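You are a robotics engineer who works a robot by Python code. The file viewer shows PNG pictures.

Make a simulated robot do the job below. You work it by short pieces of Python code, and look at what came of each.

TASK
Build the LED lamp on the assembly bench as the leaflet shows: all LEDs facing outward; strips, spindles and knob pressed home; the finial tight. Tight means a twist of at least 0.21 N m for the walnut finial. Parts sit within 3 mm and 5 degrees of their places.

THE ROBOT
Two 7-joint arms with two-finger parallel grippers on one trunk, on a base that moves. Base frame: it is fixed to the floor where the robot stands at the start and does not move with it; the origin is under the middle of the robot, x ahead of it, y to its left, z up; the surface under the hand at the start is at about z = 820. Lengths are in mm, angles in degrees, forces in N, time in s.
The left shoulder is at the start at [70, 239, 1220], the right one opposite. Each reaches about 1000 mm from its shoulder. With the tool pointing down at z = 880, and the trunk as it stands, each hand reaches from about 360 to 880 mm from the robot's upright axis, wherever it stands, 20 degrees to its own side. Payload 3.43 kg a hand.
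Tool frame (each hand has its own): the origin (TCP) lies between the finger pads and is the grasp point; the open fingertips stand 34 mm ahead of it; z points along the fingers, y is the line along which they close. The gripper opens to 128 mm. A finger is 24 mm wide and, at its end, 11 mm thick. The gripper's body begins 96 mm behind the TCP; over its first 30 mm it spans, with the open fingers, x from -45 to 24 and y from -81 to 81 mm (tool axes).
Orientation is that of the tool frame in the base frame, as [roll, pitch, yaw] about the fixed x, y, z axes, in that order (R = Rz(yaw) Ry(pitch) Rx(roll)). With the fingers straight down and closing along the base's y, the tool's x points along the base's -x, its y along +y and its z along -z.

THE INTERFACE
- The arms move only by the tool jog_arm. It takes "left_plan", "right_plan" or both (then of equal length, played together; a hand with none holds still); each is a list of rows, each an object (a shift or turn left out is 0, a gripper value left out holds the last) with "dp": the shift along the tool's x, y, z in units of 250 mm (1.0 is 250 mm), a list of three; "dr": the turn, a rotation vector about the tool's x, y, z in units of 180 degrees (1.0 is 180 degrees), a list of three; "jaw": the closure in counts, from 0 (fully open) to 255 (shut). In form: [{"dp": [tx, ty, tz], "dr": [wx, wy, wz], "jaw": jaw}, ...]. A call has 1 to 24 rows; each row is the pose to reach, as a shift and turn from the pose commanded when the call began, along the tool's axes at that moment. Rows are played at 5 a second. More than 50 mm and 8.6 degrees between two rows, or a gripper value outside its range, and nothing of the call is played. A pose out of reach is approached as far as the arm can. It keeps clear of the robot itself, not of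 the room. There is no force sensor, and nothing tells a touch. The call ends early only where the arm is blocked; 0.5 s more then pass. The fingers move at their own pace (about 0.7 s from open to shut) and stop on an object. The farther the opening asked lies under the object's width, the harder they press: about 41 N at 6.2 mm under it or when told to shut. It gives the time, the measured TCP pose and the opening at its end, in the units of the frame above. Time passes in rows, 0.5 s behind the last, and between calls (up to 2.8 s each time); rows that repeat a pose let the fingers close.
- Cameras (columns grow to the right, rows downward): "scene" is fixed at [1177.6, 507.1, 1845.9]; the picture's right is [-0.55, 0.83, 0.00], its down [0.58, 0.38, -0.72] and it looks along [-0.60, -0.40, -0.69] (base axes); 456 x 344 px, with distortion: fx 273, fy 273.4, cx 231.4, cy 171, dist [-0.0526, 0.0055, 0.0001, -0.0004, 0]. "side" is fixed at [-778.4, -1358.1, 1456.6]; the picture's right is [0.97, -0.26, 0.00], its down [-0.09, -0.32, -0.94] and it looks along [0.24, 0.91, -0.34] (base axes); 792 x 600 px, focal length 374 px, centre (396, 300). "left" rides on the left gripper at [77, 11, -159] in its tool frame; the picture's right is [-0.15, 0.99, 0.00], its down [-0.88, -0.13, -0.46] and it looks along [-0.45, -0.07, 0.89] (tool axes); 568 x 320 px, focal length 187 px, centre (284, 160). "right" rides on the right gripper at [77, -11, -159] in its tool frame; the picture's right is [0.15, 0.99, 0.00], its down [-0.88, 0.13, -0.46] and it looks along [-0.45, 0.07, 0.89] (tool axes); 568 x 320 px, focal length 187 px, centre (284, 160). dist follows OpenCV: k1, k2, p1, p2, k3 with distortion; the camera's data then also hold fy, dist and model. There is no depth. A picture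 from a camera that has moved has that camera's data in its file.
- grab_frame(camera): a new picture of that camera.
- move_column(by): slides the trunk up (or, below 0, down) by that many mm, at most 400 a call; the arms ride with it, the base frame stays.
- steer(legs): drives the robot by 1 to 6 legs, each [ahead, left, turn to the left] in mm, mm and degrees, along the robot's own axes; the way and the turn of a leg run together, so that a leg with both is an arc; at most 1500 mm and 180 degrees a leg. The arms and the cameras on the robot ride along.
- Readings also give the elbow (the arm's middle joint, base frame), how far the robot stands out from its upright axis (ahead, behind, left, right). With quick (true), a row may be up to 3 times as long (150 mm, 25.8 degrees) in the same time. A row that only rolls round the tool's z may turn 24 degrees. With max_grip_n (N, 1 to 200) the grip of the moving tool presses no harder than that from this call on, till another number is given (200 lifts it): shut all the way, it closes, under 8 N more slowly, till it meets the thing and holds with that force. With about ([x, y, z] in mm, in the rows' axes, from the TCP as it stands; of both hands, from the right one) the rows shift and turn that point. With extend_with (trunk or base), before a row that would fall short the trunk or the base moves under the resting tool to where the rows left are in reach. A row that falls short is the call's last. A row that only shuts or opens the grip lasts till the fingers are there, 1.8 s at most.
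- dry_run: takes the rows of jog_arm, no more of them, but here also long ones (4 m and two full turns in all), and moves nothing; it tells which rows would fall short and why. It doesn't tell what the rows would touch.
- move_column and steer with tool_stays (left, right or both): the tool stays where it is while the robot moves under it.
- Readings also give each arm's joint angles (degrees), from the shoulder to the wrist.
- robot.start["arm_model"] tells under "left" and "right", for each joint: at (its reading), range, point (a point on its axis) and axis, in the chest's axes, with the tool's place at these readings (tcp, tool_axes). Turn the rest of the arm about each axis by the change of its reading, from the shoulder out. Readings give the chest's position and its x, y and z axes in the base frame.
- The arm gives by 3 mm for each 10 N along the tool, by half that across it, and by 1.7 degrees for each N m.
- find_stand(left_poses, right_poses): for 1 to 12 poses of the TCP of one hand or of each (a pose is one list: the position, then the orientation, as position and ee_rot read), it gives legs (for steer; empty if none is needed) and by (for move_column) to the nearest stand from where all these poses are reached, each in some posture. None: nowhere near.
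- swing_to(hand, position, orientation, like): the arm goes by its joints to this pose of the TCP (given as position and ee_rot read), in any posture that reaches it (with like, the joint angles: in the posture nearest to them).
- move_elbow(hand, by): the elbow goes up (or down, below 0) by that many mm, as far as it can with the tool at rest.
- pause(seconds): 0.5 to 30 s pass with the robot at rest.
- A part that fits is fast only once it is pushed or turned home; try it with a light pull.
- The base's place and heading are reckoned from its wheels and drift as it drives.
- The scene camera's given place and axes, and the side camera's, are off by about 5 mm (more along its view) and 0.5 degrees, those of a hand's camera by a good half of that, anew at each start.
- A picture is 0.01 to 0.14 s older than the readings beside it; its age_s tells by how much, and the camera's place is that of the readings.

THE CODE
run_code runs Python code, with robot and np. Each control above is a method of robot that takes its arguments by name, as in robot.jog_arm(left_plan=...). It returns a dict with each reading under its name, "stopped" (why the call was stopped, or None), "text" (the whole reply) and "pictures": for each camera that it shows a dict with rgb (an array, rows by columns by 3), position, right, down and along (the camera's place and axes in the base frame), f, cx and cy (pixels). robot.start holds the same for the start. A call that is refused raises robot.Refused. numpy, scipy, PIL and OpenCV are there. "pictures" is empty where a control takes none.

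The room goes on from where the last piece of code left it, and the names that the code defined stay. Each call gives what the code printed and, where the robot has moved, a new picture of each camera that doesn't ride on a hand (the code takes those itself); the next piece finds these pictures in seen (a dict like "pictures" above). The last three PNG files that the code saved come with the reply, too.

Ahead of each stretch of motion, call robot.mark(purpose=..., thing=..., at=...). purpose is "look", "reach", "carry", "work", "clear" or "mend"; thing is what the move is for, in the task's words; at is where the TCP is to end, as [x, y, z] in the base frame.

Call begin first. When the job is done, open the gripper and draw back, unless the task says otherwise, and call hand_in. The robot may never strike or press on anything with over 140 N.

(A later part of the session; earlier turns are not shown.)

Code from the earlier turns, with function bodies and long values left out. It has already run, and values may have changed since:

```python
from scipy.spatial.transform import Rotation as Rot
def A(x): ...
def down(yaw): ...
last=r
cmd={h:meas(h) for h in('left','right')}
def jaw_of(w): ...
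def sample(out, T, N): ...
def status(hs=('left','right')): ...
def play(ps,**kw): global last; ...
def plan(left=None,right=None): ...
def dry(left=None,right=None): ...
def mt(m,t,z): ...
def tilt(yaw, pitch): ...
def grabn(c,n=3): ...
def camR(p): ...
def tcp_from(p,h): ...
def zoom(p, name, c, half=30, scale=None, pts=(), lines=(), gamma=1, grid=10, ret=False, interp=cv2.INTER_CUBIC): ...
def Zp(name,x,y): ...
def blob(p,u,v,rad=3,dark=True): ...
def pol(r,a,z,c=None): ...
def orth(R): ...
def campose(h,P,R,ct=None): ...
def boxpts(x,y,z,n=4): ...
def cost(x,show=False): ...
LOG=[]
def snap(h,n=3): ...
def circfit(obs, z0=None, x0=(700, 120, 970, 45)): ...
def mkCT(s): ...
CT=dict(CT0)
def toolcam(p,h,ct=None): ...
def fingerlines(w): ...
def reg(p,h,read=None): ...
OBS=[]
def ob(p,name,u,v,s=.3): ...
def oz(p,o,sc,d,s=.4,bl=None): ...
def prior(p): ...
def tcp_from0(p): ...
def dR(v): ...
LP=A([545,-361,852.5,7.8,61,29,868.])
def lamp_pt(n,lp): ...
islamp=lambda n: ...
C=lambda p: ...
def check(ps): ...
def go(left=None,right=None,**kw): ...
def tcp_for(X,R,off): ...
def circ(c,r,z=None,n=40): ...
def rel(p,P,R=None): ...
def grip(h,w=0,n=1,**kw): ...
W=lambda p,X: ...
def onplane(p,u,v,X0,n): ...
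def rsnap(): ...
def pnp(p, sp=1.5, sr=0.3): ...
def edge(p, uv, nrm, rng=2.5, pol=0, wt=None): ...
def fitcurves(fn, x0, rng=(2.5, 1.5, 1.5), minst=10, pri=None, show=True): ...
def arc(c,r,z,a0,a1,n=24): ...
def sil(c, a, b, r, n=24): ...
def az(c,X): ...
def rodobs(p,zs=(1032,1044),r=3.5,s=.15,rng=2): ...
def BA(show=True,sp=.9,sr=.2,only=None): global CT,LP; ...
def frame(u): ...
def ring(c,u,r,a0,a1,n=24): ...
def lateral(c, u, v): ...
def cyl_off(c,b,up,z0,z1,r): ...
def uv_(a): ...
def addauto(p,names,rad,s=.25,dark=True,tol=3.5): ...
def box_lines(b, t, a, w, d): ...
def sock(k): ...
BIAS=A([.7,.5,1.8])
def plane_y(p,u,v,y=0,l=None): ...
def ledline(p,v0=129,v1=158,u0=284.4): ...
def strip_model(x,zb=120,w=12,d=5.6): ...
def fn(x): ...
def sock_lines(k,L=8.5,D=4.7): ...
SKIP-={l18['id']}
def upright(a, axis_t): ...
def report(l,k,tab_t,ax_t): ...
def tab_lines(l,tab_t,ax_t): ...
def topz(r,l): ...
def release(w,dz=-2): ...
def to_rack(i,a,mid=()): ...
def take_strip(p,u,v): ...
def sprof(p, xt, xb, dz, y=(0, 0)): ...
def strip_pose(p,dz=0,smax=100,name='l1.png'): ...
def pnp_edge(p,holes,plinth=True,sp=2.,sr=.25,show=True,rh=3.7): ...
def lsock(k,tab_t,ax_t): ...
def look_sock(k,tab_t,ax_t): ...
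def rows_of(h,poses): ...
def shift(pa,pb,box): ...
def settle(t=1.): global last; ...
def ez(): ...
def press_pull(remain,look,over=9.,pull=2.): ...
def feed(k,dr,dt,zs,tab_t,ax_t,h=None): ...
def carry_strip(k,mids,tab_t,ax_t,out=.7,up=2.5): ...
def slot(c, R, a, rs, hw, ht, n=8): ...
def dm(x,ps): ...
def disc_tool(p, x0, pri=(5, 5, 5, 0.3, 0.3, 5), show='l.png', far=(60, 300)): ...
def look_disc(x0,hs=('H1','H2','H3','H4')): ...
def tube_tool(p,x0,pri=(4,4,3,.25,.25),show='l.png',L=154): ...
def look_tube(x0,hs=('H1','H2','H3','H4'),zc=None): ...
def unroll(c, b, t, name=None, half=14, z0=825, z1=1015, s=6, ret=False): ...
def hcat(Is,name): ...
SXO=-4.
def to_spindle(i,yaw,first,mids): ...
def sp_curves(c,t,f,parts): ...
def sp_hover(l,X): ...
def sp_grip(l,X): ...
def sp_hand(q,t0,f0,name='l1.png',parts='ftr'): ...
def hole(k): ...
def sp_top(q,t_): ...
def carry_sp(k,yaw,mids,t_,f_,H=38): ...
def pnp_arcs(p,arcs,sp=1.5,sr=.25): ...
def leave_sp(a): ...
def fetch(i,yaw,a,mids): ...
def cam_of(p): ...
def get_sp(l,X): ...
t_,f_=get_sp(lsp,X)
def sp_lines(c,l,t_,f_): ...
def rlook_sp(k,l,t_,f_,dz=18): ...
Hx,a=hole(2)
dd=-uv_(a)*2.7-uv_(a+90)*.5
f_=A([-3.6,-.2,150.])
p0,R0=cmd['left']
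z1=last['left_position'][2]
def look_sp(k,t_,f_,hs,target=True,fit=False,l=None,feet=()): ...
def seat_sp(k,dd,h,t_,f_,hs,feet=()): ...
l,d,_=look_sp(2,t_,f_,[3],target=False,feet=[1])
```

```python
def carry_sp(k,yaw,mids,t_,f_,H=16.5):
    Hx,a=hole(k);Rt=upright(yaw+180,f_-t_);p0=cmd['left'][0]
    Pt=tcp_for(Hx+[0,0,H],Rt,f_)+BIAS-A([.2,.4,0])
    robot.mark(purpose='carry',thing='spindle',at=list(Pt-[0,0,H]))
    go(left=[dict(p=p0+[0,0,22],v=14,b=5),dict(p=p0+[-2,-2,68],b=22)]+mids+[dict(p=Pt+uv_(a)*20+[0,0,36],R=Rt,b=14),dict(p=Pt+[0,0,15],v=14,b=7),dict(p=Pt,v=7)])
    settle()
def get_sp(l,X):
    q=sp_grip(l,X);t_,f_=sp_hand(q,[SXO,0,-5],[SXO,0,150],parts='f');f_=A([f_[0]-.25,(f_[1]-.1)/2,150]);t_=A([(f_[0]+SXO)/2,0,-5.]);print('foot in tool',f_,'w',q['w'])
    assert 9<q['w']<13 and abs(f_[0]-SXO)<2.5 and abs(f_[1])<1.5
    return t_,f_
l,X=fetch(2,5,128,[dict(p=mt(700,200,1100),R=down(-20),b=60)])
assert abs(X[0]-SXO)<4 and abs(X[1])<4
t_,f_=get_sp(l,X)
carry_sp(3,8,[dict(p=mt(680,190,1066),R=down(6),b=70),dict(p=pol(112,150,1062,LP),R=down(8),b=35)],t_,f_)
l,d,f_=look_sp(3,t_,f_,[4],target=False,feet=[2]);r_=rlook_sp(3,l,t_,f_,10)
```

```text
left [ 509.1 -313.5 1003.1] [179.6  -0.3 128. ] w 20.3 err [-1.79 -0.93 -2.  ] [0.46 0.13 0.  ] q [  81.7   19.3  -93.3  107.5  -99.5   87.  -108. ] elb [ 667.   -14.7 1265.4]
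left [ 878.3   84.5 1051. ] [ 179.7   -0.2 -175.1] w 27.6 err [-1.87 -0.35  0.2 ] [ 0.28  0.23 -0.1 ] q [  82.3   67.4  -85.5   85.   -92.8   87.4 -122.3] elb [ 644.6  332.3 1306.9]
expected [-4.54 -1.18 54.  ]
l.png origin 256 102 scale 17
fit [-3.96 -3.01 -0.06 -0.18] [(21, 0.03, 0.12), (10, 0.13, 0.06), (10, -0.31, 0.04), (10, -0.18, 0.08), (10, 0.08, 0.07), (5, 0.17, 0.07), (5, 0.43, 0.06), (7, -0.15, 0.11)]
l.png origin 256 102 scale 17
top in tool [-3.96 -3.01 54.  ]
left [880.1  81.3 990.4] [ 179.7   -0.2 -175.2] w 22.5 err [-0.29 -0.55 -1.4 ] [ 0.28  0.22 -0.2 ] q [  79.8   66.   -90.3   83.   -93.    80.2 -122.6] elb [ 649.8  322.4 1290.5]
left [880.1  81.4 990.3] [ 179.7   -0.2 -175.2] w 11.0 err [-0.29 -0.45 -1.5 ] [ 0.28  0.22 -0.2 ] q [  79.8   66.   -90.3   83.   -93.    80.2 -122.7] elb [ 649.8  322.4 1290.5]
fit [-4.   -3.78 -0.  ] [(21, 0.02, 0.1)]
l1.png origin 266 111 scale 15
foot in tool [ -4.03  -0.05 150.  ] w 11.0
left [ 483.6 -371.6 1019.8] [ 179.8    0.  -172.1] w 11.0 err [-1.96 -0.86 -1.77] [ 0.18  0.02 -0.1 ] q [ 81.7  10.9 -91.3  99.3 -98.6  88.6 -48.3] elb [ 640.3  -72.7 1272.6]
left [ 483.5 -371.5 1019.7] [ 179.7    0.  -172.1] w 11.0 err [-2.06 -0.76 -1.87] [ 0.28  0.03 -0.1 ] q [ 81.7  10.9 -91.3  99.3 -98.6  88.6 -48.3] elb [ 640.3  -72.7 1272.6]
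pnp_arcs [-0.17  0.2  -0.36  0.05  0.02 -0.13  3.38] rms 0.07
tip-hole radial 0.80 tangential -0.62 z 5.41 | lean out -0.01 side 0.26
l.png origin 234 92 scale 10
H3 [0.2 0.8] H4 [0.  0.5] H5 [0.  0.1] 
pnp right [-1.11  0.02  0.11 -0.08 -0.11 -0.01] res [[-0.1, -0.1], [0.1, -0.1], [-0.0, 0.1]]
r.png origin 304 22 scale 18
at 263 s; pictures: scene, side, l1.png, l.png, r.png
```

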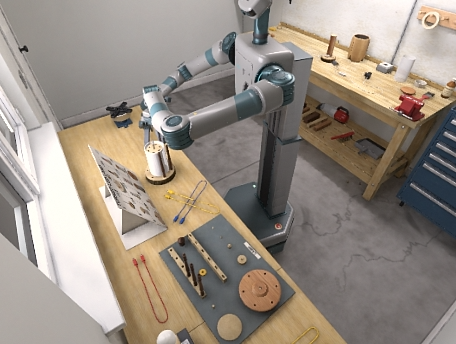

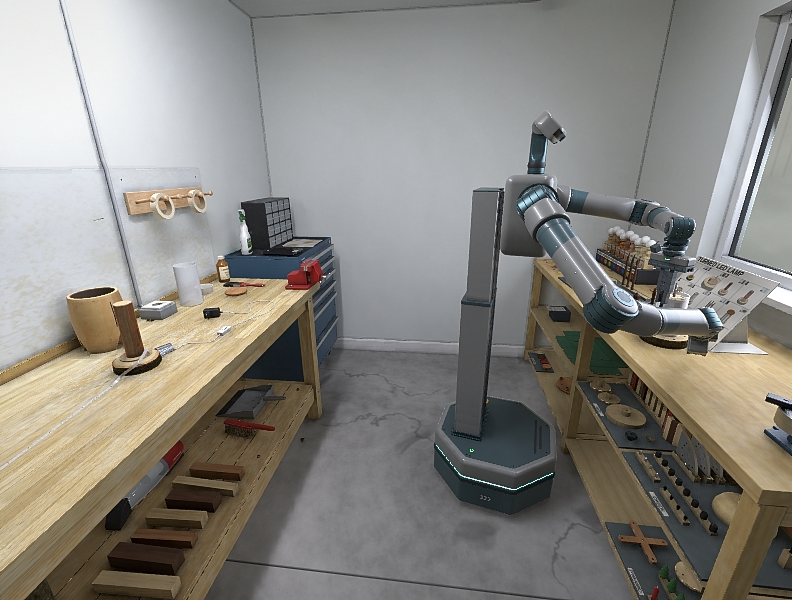

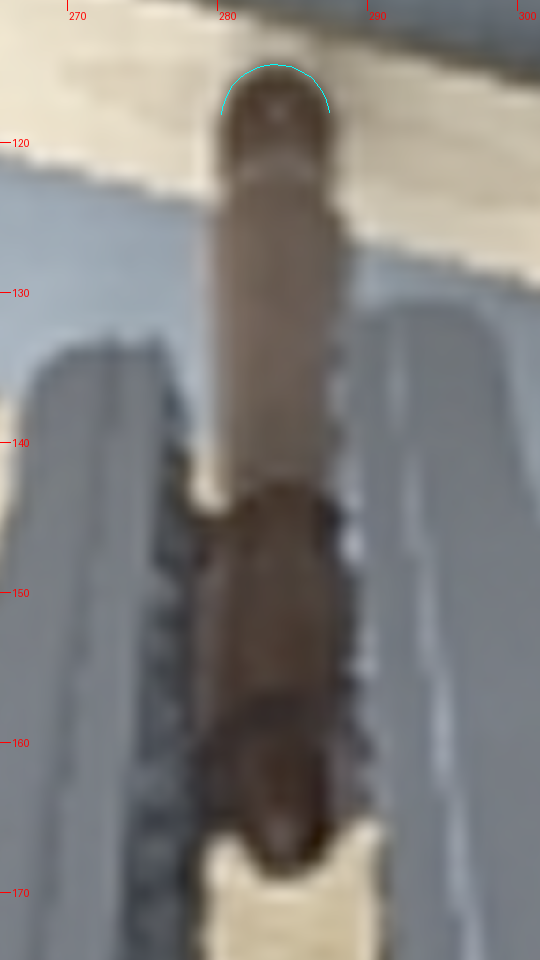

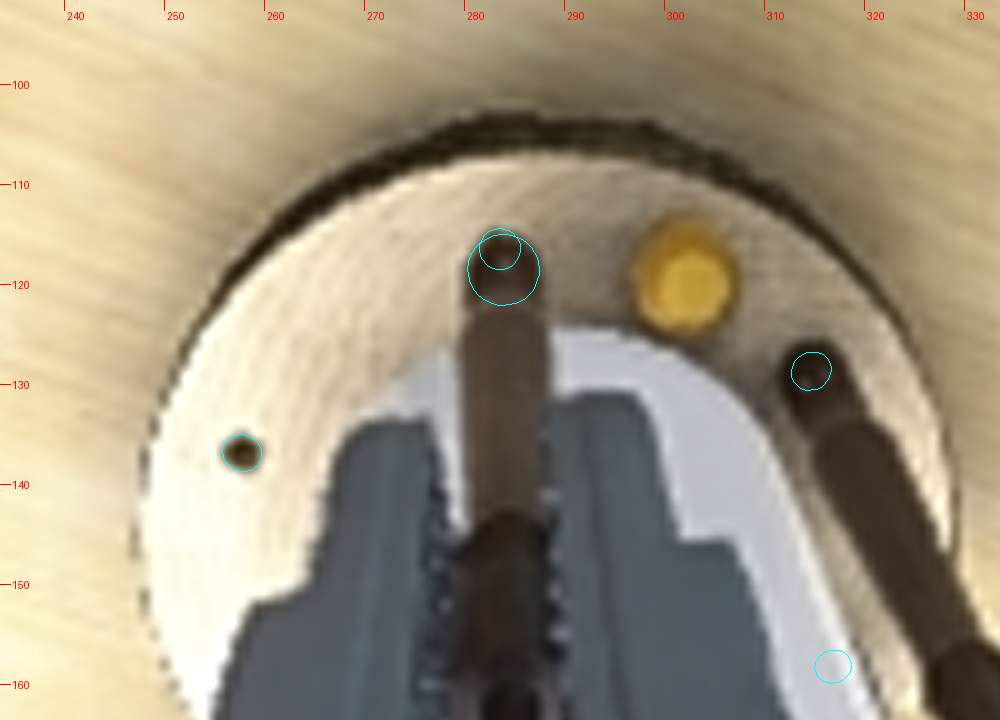

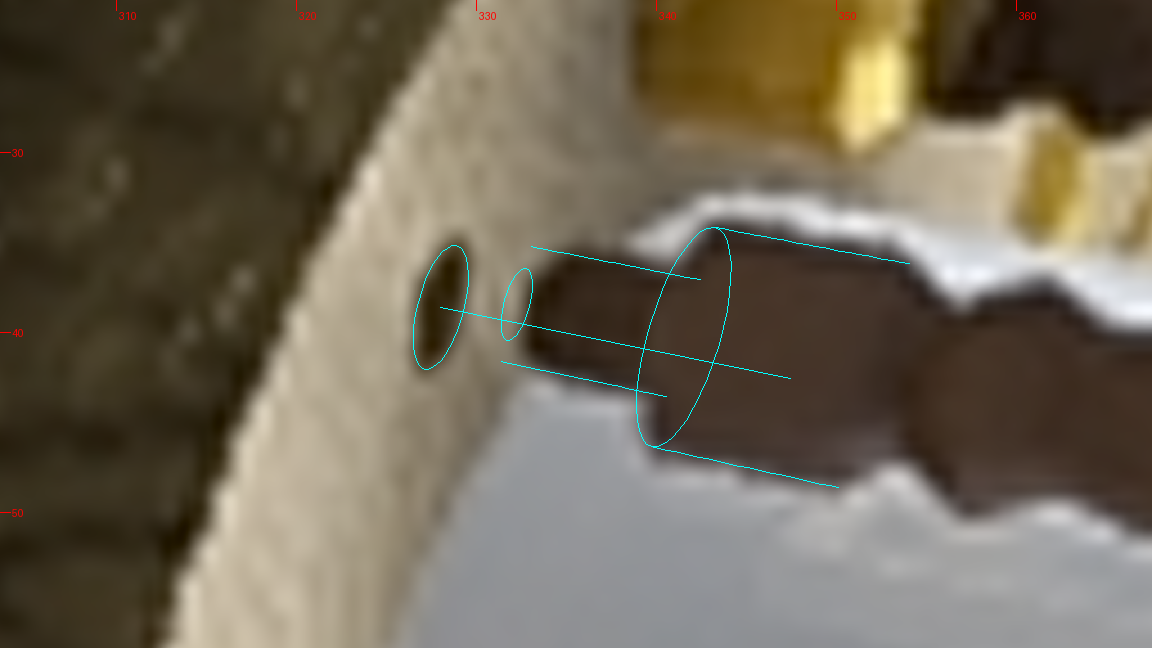

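```python
Hx,a=hole(3);t_[2]-=1;f_[2]-=1
l,ok=seat_sp(3,-uv_(a)*.7+uv_(a+90)*.4,6.4,t_,f_,[4],[2]);print(ok)
def rsnap2(names):
    p=snap('right');addauto(p,names,4,.2);pnp(p);SKIP.add(p['id']);return p
r_=rsnap2(['H4','H5']);zoom(C(r_),'r.png',Hx+[0,0,10],(32,18),scale=18,lines=[circ(Hx,6)],gamma=.8)
```

```text
left [ 484.5 -373.  1006.1] [ 179.7    0.1 -172.1] w 11.0 err [-1.81 -1.96 -2.57] [ 0.29 -0.07 -0.1 ] q [ 80.8  10.8 -92.1  98.7 -99.7  87.9 -48.6] elb [ 639.9  -70.7 1263.6]
pnp_arcs [-0.4   1.11  1.1   0.14  0.02 -0.22  3.46] rms 0.11
tip-hole radial 0.11 tangential -0.39 z -5.92 | lean out 0.05 side 0.32
l.png origin 234 92 scale 10
left [ 485.4 -372.3 1001.3] [ 179.8   -0.1 -172.1] w 11.0 err [-0.99 -1.07  7.13] [ 0.17  0.12 -0.1 ] q [  80.2   10.7  -92.3   97.9 -100.1   87.4  -49.3] elb [ 635.   -72.8 1260.1]
pnp_arcs [ 0.17  0.59  0.25  0.12 -0.01 -0.29  3.27] rms 0.1
tip-hole radial -0.28 tangential -0.23 z -11.42 | lean out -0.04 side 0.27
l.png origin 234 92 scale 10
left [ 485.7 -372.3 1001.3] [ 179.9   -0.1 -172.1] w 11.0 err [-0.69 -1.07 -4.67] [ 0.07  0.11 -0.1 ] q [  80.4   11.   -92.2   98.5 -100.    87.4  -48.9] elb [ 640.5  -70.5 1262.9]
rose 0.0
pnp_arcs [-0.32  1.   -0.    0.15  0.03 -0.28  3.29] rms 0.09
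tip-hole radial -0.33 tangential -0.16 z -11.54 | lean out -0.10 side 0.26
l.png origin 234 92 scale 10
True
H4 [-0.1  0.7] H5 [ 0.1 -0.1] 
pnp right [-1.14  0.43 -0.01  0.02  0.   -0.24] res [[0.0, -0.2], [-0.1, 0.3]]
r.png origin 304 22 scale 18
at 268 s; pictures: scene, side, l.png, r.png
```

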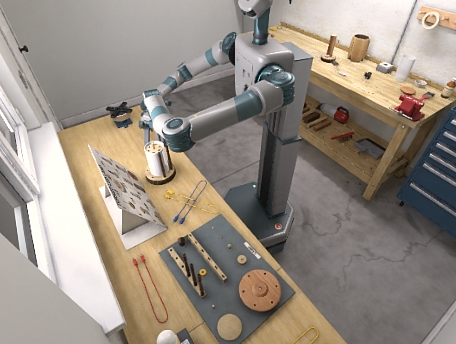

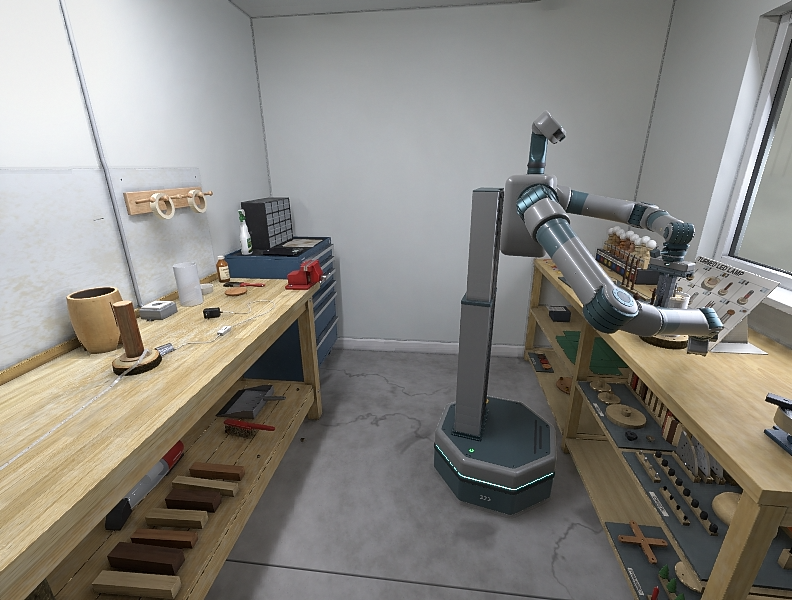

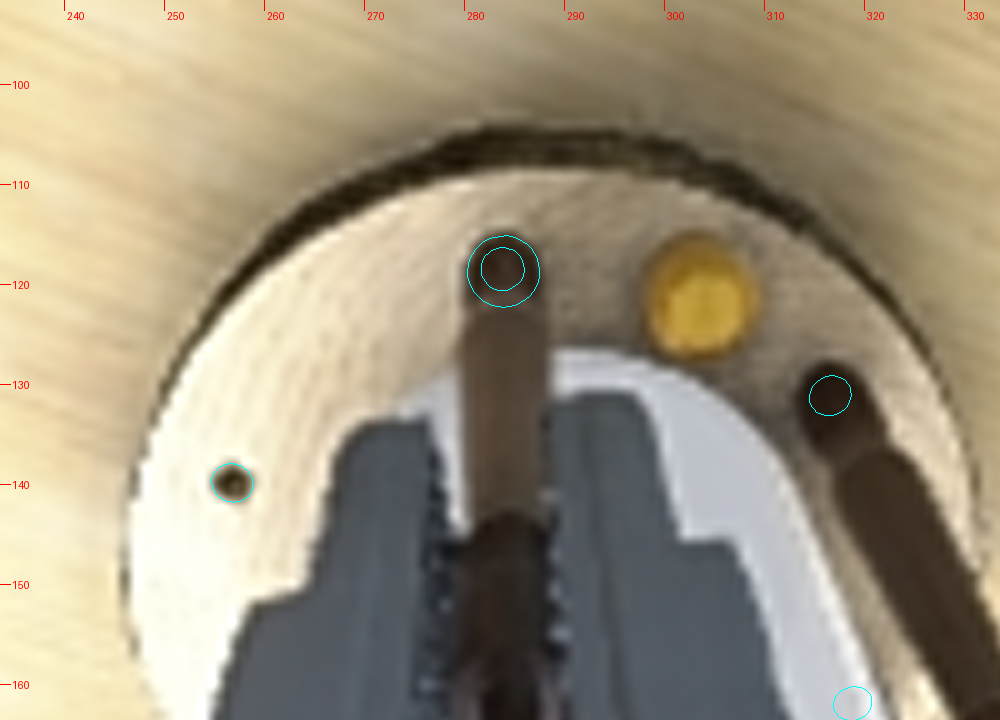

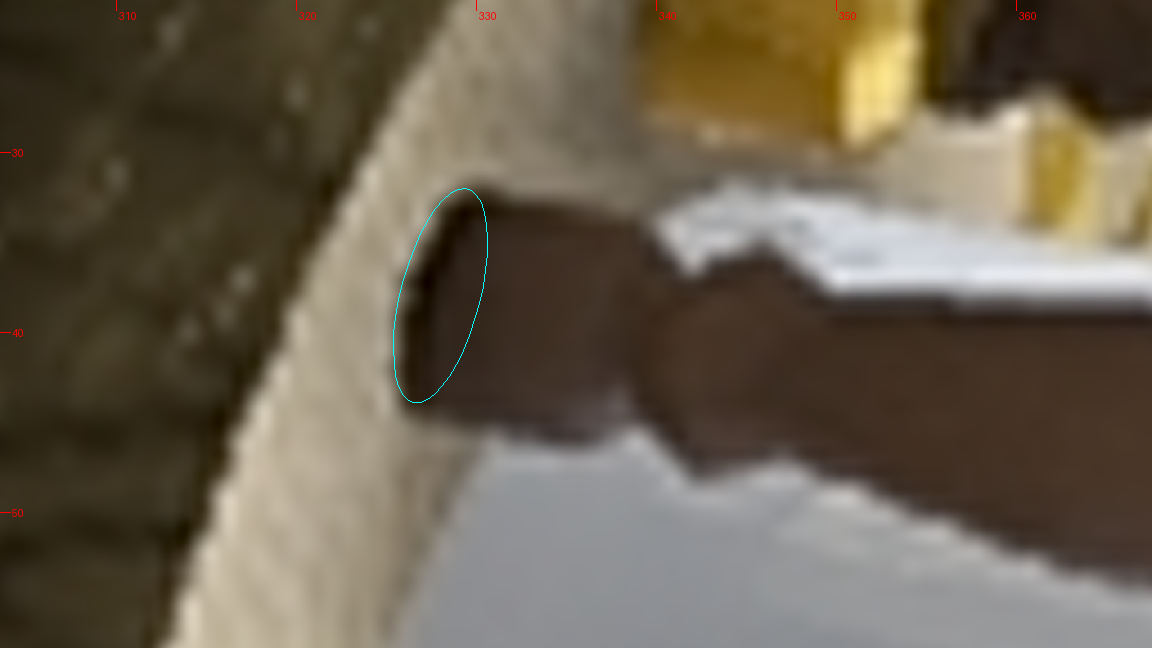

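```python
def sp_grip(l,X):
    p0,R0=cmd['left'];Pg=p0+R0@(X-[SXO,0,-5]);Pg[2]=993.0
    robot.mark(purpose='reach',thing='spindle',at=list(Pg))
    go(left=[dict(p=Pg+[0,0,40],v=20,b=5),dict(p=Pg,v=20,w=22)]);grip('left',0)
    q=snap('left');SKIP.add(q['id']);return q
def rlook_sp(k,l,t_,f_,dz=18,names=('H4','H5')):
    r_=rsnap2(names);Hx,a=hole(k)
    zoom(C(r_),'r.png',Hx+[0,0,dz],(32,18),scale=18,lines=sp_lines(C(r_),l,t_,f_)+[circ(Hx,3.5),[Hx,Hx+[0,0,25]]],gamma=.8);return r_
l,X=fetch(3,45,188,[dict(p=mt(660,150,1105),R=down(25),b=60)])
assert abs(X[0]-SXO)<4 and abs(X[1])<4
t_,f_=get_sp(l,X)
carry_sp(4,68,[dict(p=mt(670,200,1066),R=down(48),b=70),dict(p=pol(118,150,1064,LP),R=down(55),b=40),dict(p=pol(108,205,1062,LP),R=down(63),b=35)],t_,f_)
l,d,f_=look_sp(4,t_,f_,[5],target=False,feet=[3]);r_=rlook_sp(4,l,t_,f_,10)
```

```text
left [ 485.6 -372.8 1001.3] [ 179.9   -0.2 -172. ] w 20.2 err [-0.79 -1.57 -2.67] [ 0.05  0.2  -0.  ] q [  80.3   11.   -92.2   98.4 -100.    87.3  -49. ] elb [ 640.5  -70.5 1262.9]
left [ 893.1  125.6 1049.1] [ 179.8   -0.2 -134.8] w 28.8 err [-1.77  0.33 -1.7 ] [-0.    0.28  0.2 ] q [ 82.5  69.9 -86.4  81.4 -92.   86.3 -88.1] elb [ 639.6  350.2 1310.3]
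expected [-3.31 -0.6  53.53]
l.png origin 256 102 scale 17
fit [-1.69 -2.27  0.4  -0.05] [(21, -0.01, 0.2), (10, -0.15, 0.14), (10, -0.18, 0.13), (10, 0.13, 0.14), (10, -0.11, 0.43), (5, 0.12, 0.06), (5, 0.21, 0.08), (7, -0.09, 0.12)]
l.png origin 256 102 scale 17
top in tool [-1.69 -2.27 53.53]
left [894.3 121.2 990.1] [ 179.7   -0.2 -134.9] w 23.3 err [-0.54 -0.83 -2.9 ] [0.07 0.35 0.1 ] q [ 76.9  68.3 -87.3  79.6 -93.   80.  -88.2] elb [ 640.7  337.1 1292.1]
left [893.8 121.  990. ] [ 179.7    0.3 -135. ] w 10.9 err [-1.04 -1.03 -3.  ] [0.42 0.   0.  ] q [ 76.9  68.4 -87.4  80.1 -93.5  79.8 -87.7] elb [ 641.9  342.9 1293. ]
fit [-4.   -4.87 -0.21] [(21, -0.01, 0.09)]
l1.png origin 266 111 scale 15
foot in tool [ -5.12  -0.15 150.  ] w 10.9
left [ 523.3 -423.6 1019.7] [ 179.9    0.  -111.9] w 10.9 err [-1.96 -1.28 -1.89] [ 0.21 -0.04  0.1 ] q [ 81.5   7.  -88.6  85.3 -98.6  89.6   1.6] elb [ 624.7  -99.4 1263.4]
left [ 523.  -423.7 1019.6] [ 179.9    0.  -111.9] w 10.9 err [-2.26 -1.38 -1.99] [ 0.21 -0.04  0.1 ] q [ 81.5   6.9 -88.6  85.3 -98.6  89.6   1.6] elb [ 624.7  -99.4 1263.4]
pnp_arcs [-0.73  1.37 -0.09  0.12  0.13 -0.27  3.28] rms 0.07
tip-hole radial -0.74 tangential -2.06 z 5.23 | lean out 0.18 side 0.22
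l.png origin 234 92 scale 10
H4 [0.3 0.8] H5 [-0.2  0.2] 
pnp right [-1.29  0.14 -0.29  0.02 -0.2  -0.03] res [[-0.1, -0.2], [0.1, 0.2]]
r.png origin 287 75 scale 18
at 283 s; pictures: scene, side, l1.png, l.png, r.png
```

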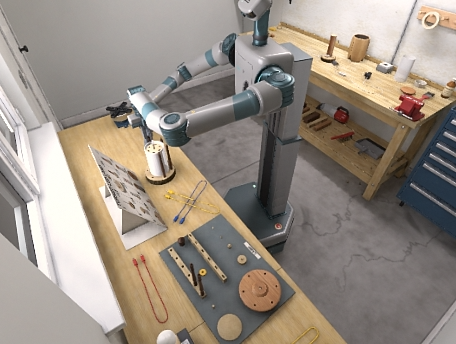

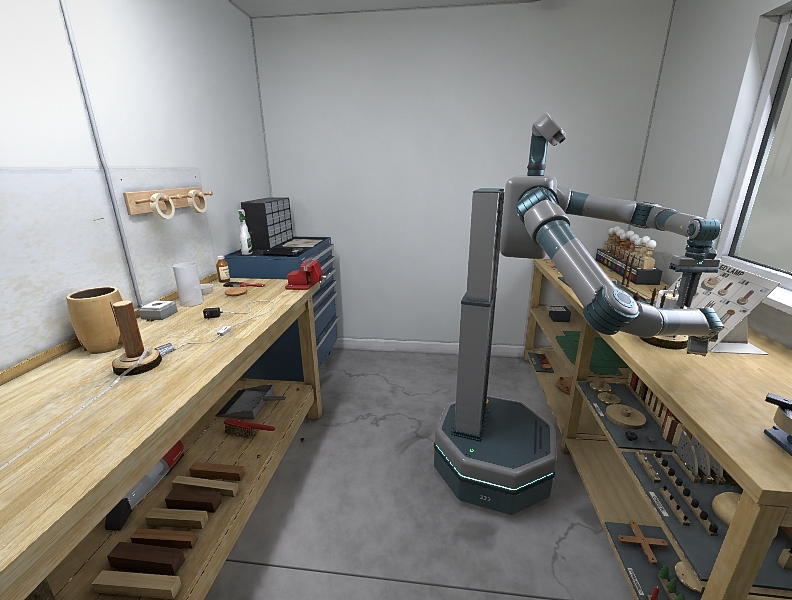

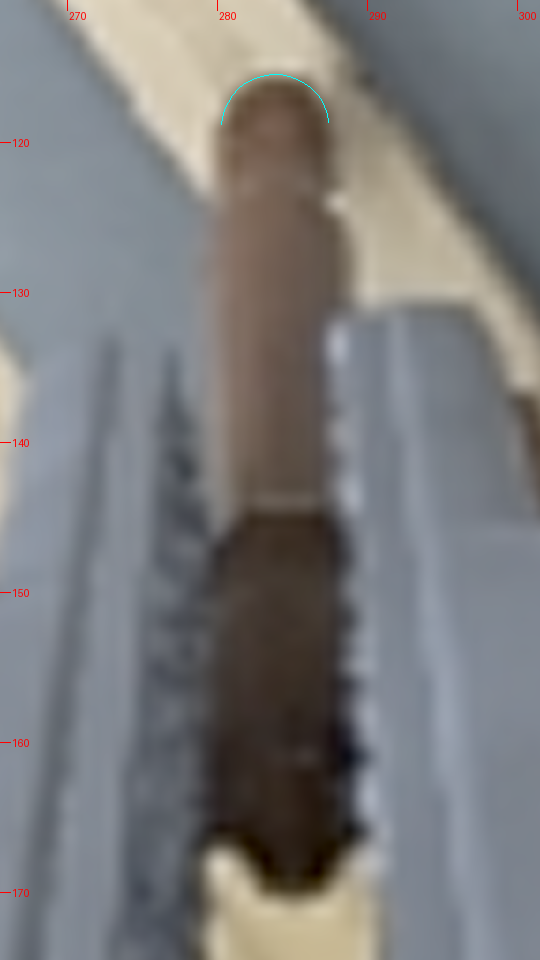

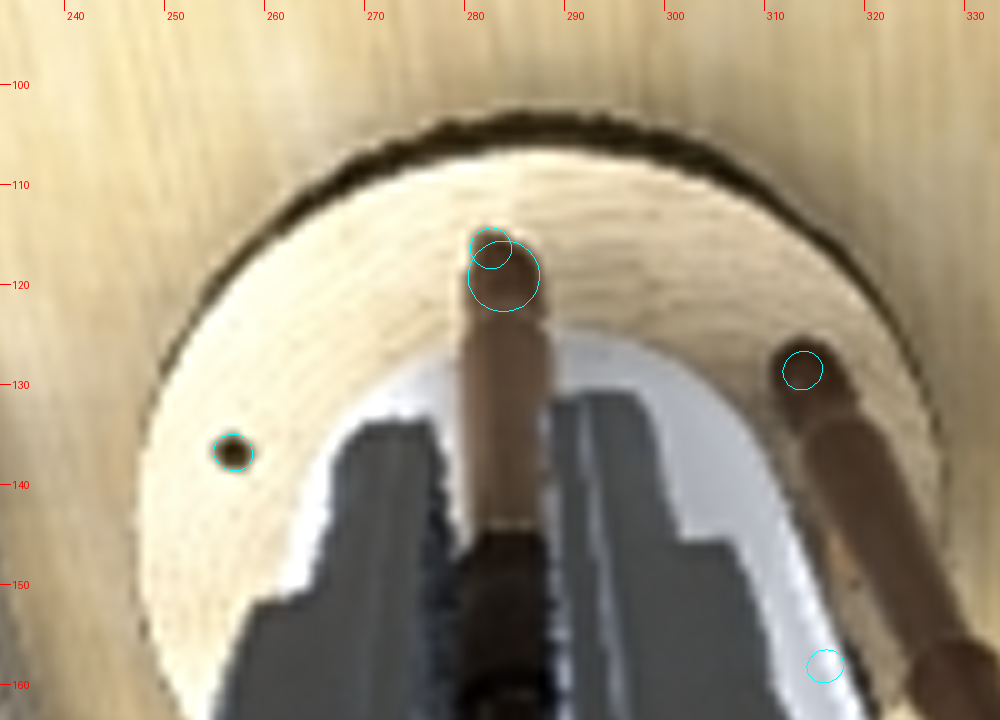

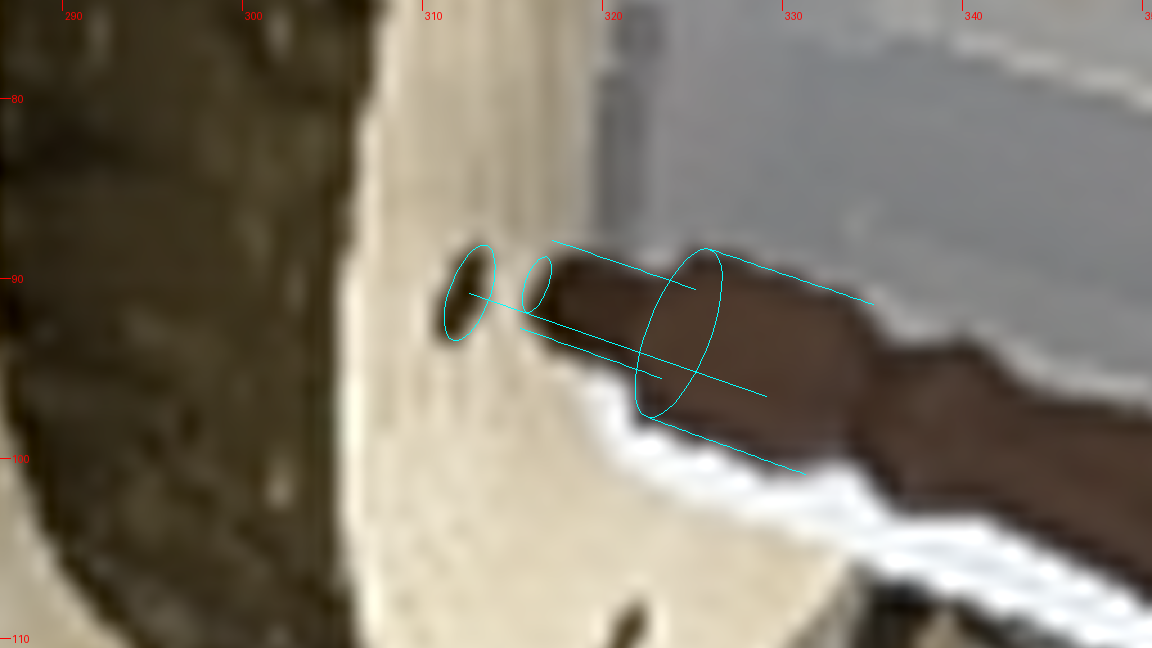

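```python
Hx,a=hole(4)
l,ok=seat_sp(4,uv_(a)*.6+uv_(a+90)*1.8,5.6,t_,f_,[5],[3]);print(ok)
r_=rsnap2(['H5']);zoom(C(r_),'r.png',Hx+[0,0,10],(32,18),scale=18,lines=[circ(Hx,6)],gamma=.8)
```

```text
left [ 525.5 -425.5 1006.9] [ 179.8    0.  -112. ] w 10.9 err [-1.2  -1.95 -2.59] [ 0.25  0.05 -0.  ] q [ 80.6   6.8 -89.1  84.2 -99.3  88.7   0.8] elb [ 623.7  -98.3 1257.4]
pnp_arcs [-0.52  1.52  0.18  0.12  0.12 -0.34  3.45] rms 0.07
tip-hole radial -0.09 tangential 0.22 z -7.06 | lean out 0.19 side 0.27
l.png origin 234 92 scale 10
left [ 525.  -424.1 1002.2] [ 179.9    0.1 -111.9] w 10.9 err [-1.59 -0.55  7.21] [ 0.3  -0.07  0.1 ] q [ 80.1   6.5 -89.4  83.7 -99.7  88.3   0.6] elb [ 623.8  -98.1 1252. ]
pnp_arcs [-0.78  1.04 -0.02  0.09  0.14 -0.39  3.38] rms 0.1
tip-hole radial -0.02 tangential 0.02 z -12.01 | lean out 0.19 side 0.16
l.png origin 234 92 scale 10
left [ 525.2 -424.1 1002.3] [ 179.9    0.  -111.9] w 10.9 err [-1.39 -0.55 -4.24] [ 0.21 -0.04  0.1 ] q [ 80.3   6.7 -89.4  84.2 -99.7  88.4   0.9] elb [ 622.6  -99.3 1255.6]
rose 0.09999999999990905
pnp_arcs [-0.83  1.15 -0.05  0.1   0.15 -0.39  3.39] rms 0.09
tip-hole radial -0.03 tangential 0.01 z -11.96 | lean out 0.15 side 0.19
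l.png origin 234 92 scale 10
True
H5 [0.1 0.3] 
pnp right [-0.2   0.2  -0.23 -0.01  0.02  0.03] res [[-0.0, -0.0]]
r.png origin 287 75 scale 18
at 287 s; pictures: scene, side, l.png, r.png
```

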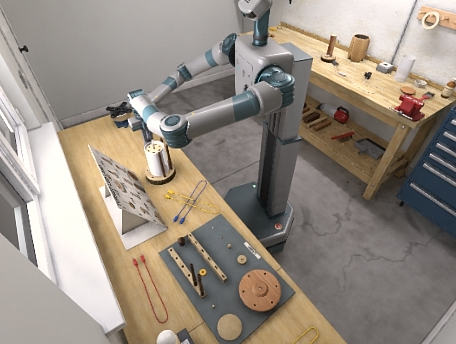

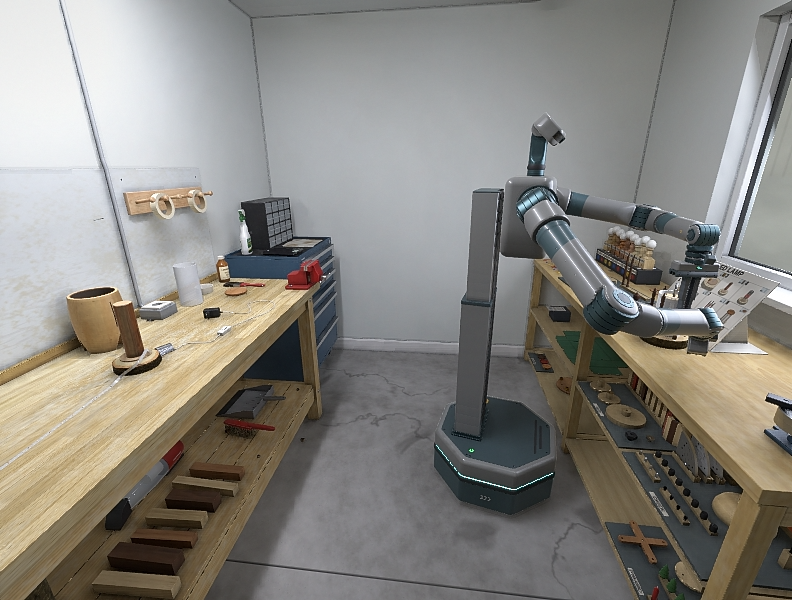

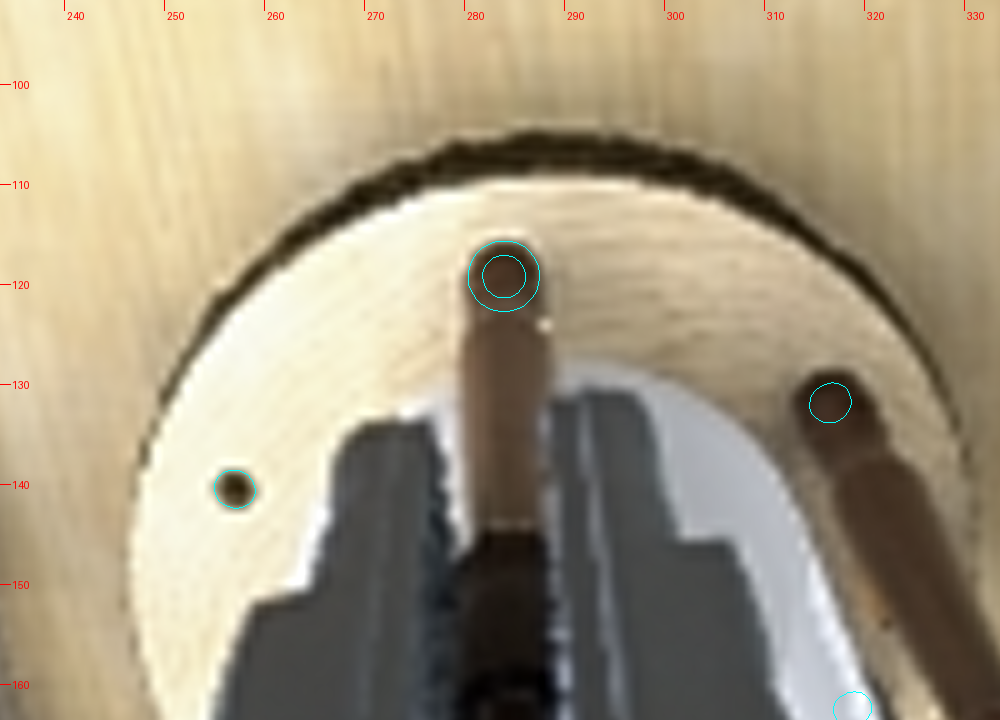

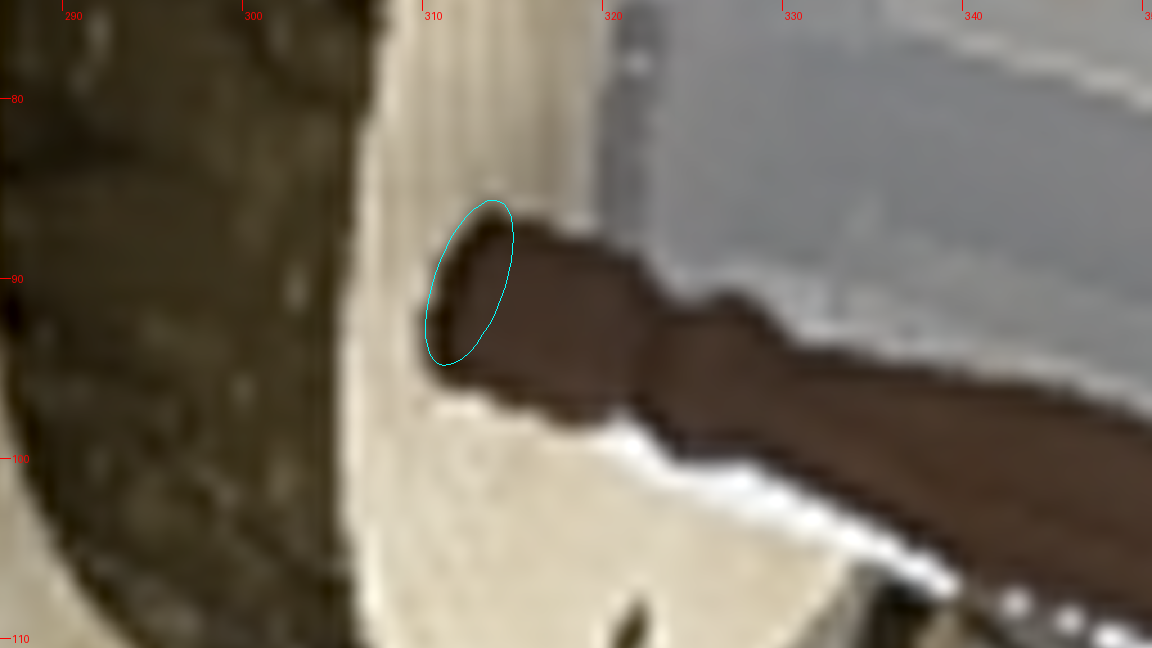

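```python
l,X=fetch(4,100,248,[dict(p=mt(690,120,1108),R=down(82),b=60)])
assert abs(X[0]-SXO)<4 and abs(X[1])<4
t_,f_=get_sp(l,X)
carry_sp(5,128,[dict(p=mt(712,210,1066),R=down(108),b=70),dict(p=pol(100,25,1064,LP),R=down(120),b=35),dict(p=pol(92,-22,1060,LP),R=down(125),b=25)],t_,f_)
l,d,f_=look_sp(5,t_,f_,[0],target=False,feet=[4]);r_=rlook_sp(5,l,t_,f_,10,names=['H5'])
```

```text
left [ 525.5 -424.5 1002.5] [ 179.9    0.  -111.7] w 19.9 err [-1.09 -0.95 -2.04] [ 0.21 -0.04  0.3 ] q [ 80.3   6.7 -89.4  84.1 -99.7  88.4   0.9] elb [ 622.6  -99.3 1255.6]
left [ 911.3  164.3 1049.8] [179.9   0.3 -80.1] w 27.7 err [-0.64 -2.76 -1.  ] [ 0.28  0.15 -0.1 ] q [ 76.7  71.1 -78.1  76.7 -94.2  88.4 -39.7] elb [ 633.   363.1 1300.7]
expected [-4.42  0.55 53.49]
l.png origin 256 102 scale 17
fit [-2.84  0.82  0.81 -0.54] [(21, 0.01, 0.12), (10, 0.16, 0.11), (10, 0.09, 0.09), (10, -0.19, 0.11), (10, 0.36, 0.56), (5, 0.22, 0.09), (5, 0.15, 0.18), (7, -0.14, 0.14)]
l.png origin 256 102 scale 17
top in tool [-2.84  0.82 53.49]
left [910.  165.1 991.5] [179.8   0.  -80.1] w 22.0 err [-1.34 -0.67 -1.5 ] [-0.03  0.2  -0.1 ] q [ 70.9  70.2 -79.   75.2 -94.2  81.5 -40.1] elb [ 631.8  357.8 1281.1]
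left [909.9 165.  992.2] [-179.8    0.2  -80.1] w 10.9 err [-1.44 -0.77 -0.8 ] [ 0.23 -0.16 -0.1 ] q [ 71.   70.3 -79.1  75.9 -94.8  81.4 -39.5] elb [ 631.8  357.8 1281.1]
fit [-4.03 -3.18 -0.44] [(21, 0.02, 0.16)]
l1.png origin 266 111 scale 15
foot in tool [ -3.43  -0.27 150.  ] w 10.9
left [ 588.7 -414.8 1018.6] [179.9   0.4 -52.3] w 10.9 err [-0.75 -2.27 -2.97] [ 0.23  0.18 -0.3 ] q [  78.1    9.9  -82.6   79.2 -102.4   92.9   51.3] elb [ 633.6  -75.5 1247. ]
left [ 588.6 -414.6 1018.5] [179.9   0.4 -52.3] w 10.9 err [-0.85 -2.07 -3.07] [ 0.23  0.18 -0.3 ] q [  78.     9.9  -82.6   79.2 -102.3   92.9   51.3] elb [ 633.6  -75.5 1247. ]
pnp_arcs [-1.52  1.17  0.16  0.02  0.19 -0.75  3.45] rms 0.08
tip-hole radial -1.77 tangential -1.60 z 4.46 | lean out 0.29 side 0.13
l.png origin 234 92 scale 10
H5 far 
Traceback (most recent call last):
  File "code123", line 4, in rsnap2
    p=snap('right');addauto(p,names,4,.2);pnp(p);SKIP.add(p['id']);return p
                                          ~~~^^^
  File "code29", line 12, in pnp
    o=least_squares(f,np.zeros(6),loss='soft_l1',f_scale=2);p['T']=(P+o.x[:3],dR(o.x[3:])@R);p['c']=dict(campose(p['h'],*p['T'],CT),rgb=p['rgb'])
  File "code29", line 11, in <lambda>
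    f=lambda x:np.r_[((proj(campose(p['h'],P+x[:3],dR(x[3:])@R,CT),Y)-uv)/s).ravel(),x[:3]/sp,x[3:]/sr]
                       ~~~~^^^^^^^^^^^^^^^^^^^^^^^^^^^^^^^^^^^^^^^^^^
  File "code3", line 16, in proj
    X=np.atleast_2d(A(X))-A(p['position'])
      ~~~~~~~~~~~~~~~~~~~^~~~~~~~~~~~~~~~~
ValueError: operands could not be broadcast together with shapes (1,0) (3,)
at 302 s; pictures: scene, side, l1.png, l.png
```

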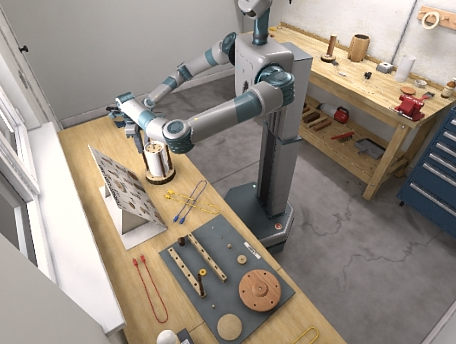

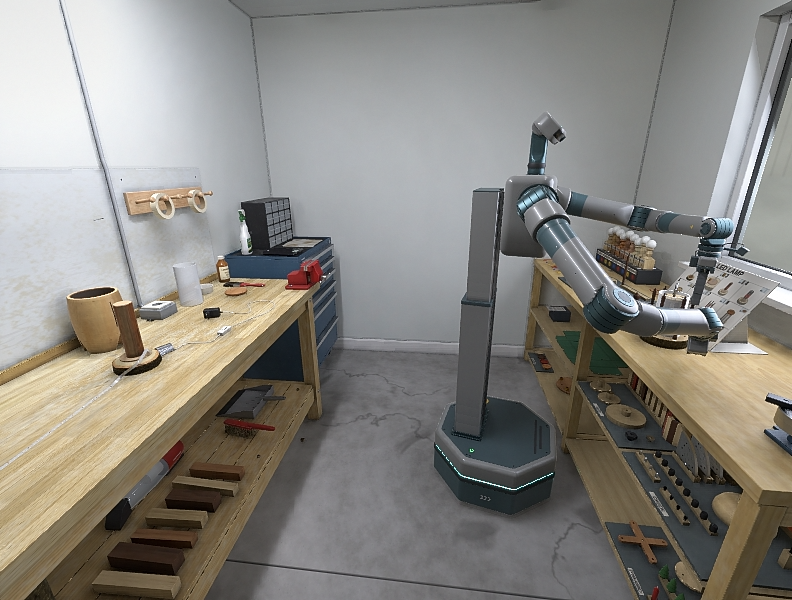

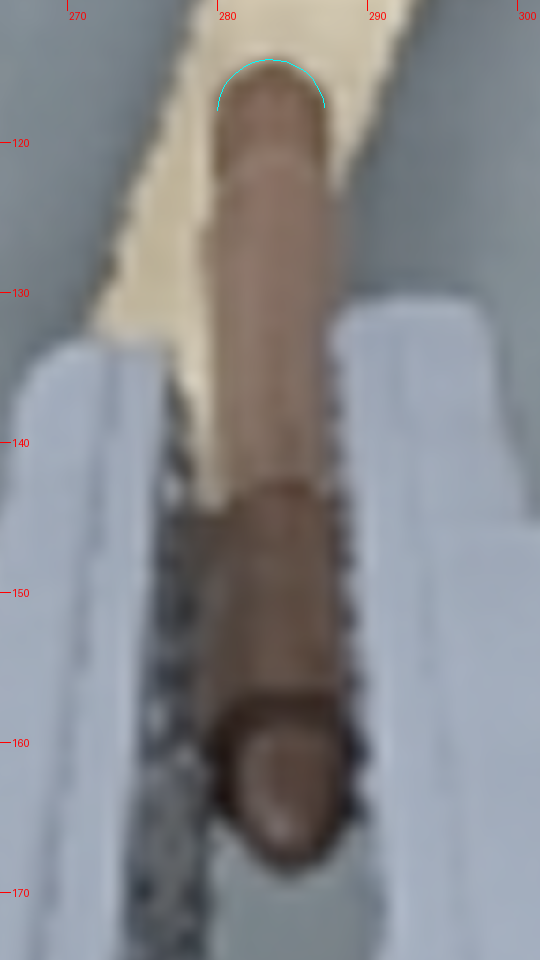

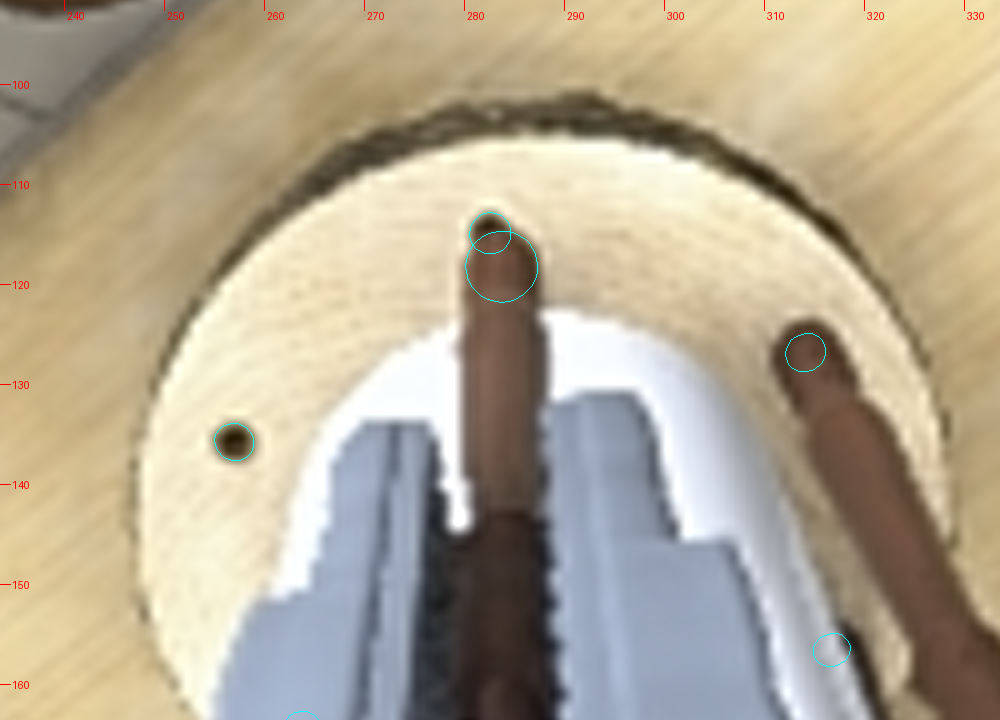

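```python
goodr=[p for p in LOG if p['h']=='right' and 'T' in p and sum(o[0]==p['id'] for o in OBS)>=3][-8:]
RT=(np.mean([p['T'][0] for p in goodr],0),Rot.from_matrix([p['T'][1] for p in goodr]).mean().as_matrix())
def rfix():
    p=snap('right');SKIP.add(p['id']);p['T']=RT;p['c']=dict(campose('right',*RT,CT),rgb=p['rgb']);return p
Hx,a=hole(5);r_=rfix();zoom(C(r_),'r0.png',Hx+[0,0,10],(32,18),scale=18,lines=sp_lines(C(r_),l,t_,f_)+[circ(Hx,3.5),[Hx,Hx+[0,0,25]]],gamma=.8)
l,ok=seat_sp(5,uv_(a)*1.6+uv_(a+90)*1.45,4.8,t_,f_,[0],[4]);print(ok)
r_=rfix();zoom(C(r_),'r.png',Hx+[0,0,10],(32,18),scale=18,lines=[circ(Hx,6)],gamma=.8)
```

```text
r0.png origin 295 94 scale 18
left [ 593.  -414.2 1007.3] [179.8   0.4 -52.3] w 10.9 err [ 1.42 -1.31 -2.97] [ 0.17  0.26 -0.3 ] q [  77.3    9.9  -83.    78.4 -102.9   92.    50.6] elb [ 633.1  -74.2 1240.6]
pnp_arcs [-1.7   1.2   0.76  0.03  0.19 -0.65  3.43] rms 0.09
tip-hole radial 0.25 tangential 0.27 z -5.86 | lean out 0.33 side 0.19
l.png origin 234 92 scale 10
left [ 590.9 -413.  1002.8] [179.9   0.2 -52.1] w 10.9 err [-0.5  -0.12  7.03] [ 0.07  0.06 -0.1 ] q [  76.9    9.7  -83.4   78.  -103.5   91.5   50.4] elb [ 635.3  -79.1 1239.6]
pnp_arcs [-1.82  0.91 -0.21 -0.01  0.19 -0.9   3.48] rms 0.1
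tip-hole radial -0.23 tangential -0.03 z -11.57 | lean out 0.16 side 0.14
l.png origin 234 92 scale 10
left [ 591.  -412.8 1002.8] [179.9   0.2 -52.1] w 10.9 err [-0.4   0.08 -4.65] [ 0.07  0.06 -0.1 ] q [  77.    10.   -83.3   78.7 -103.4   91.6   50.9] elb [ 630.7  -75.9 1239. ]
rose 0.0
pnp_arcs [-1.88  0.92 -0.17 -0.01  0.19 -0.78  3.48] rms 0.1
tip-hole radial -0.33 tangential -0.00 z -11.53 | lean out 0.14 side 0.15
l.png origin 234 92 scale 10
True
r.png origin 295 94 scale 18
at 306 s; pictures: scene, side, r0.png, l.png, r.png
```

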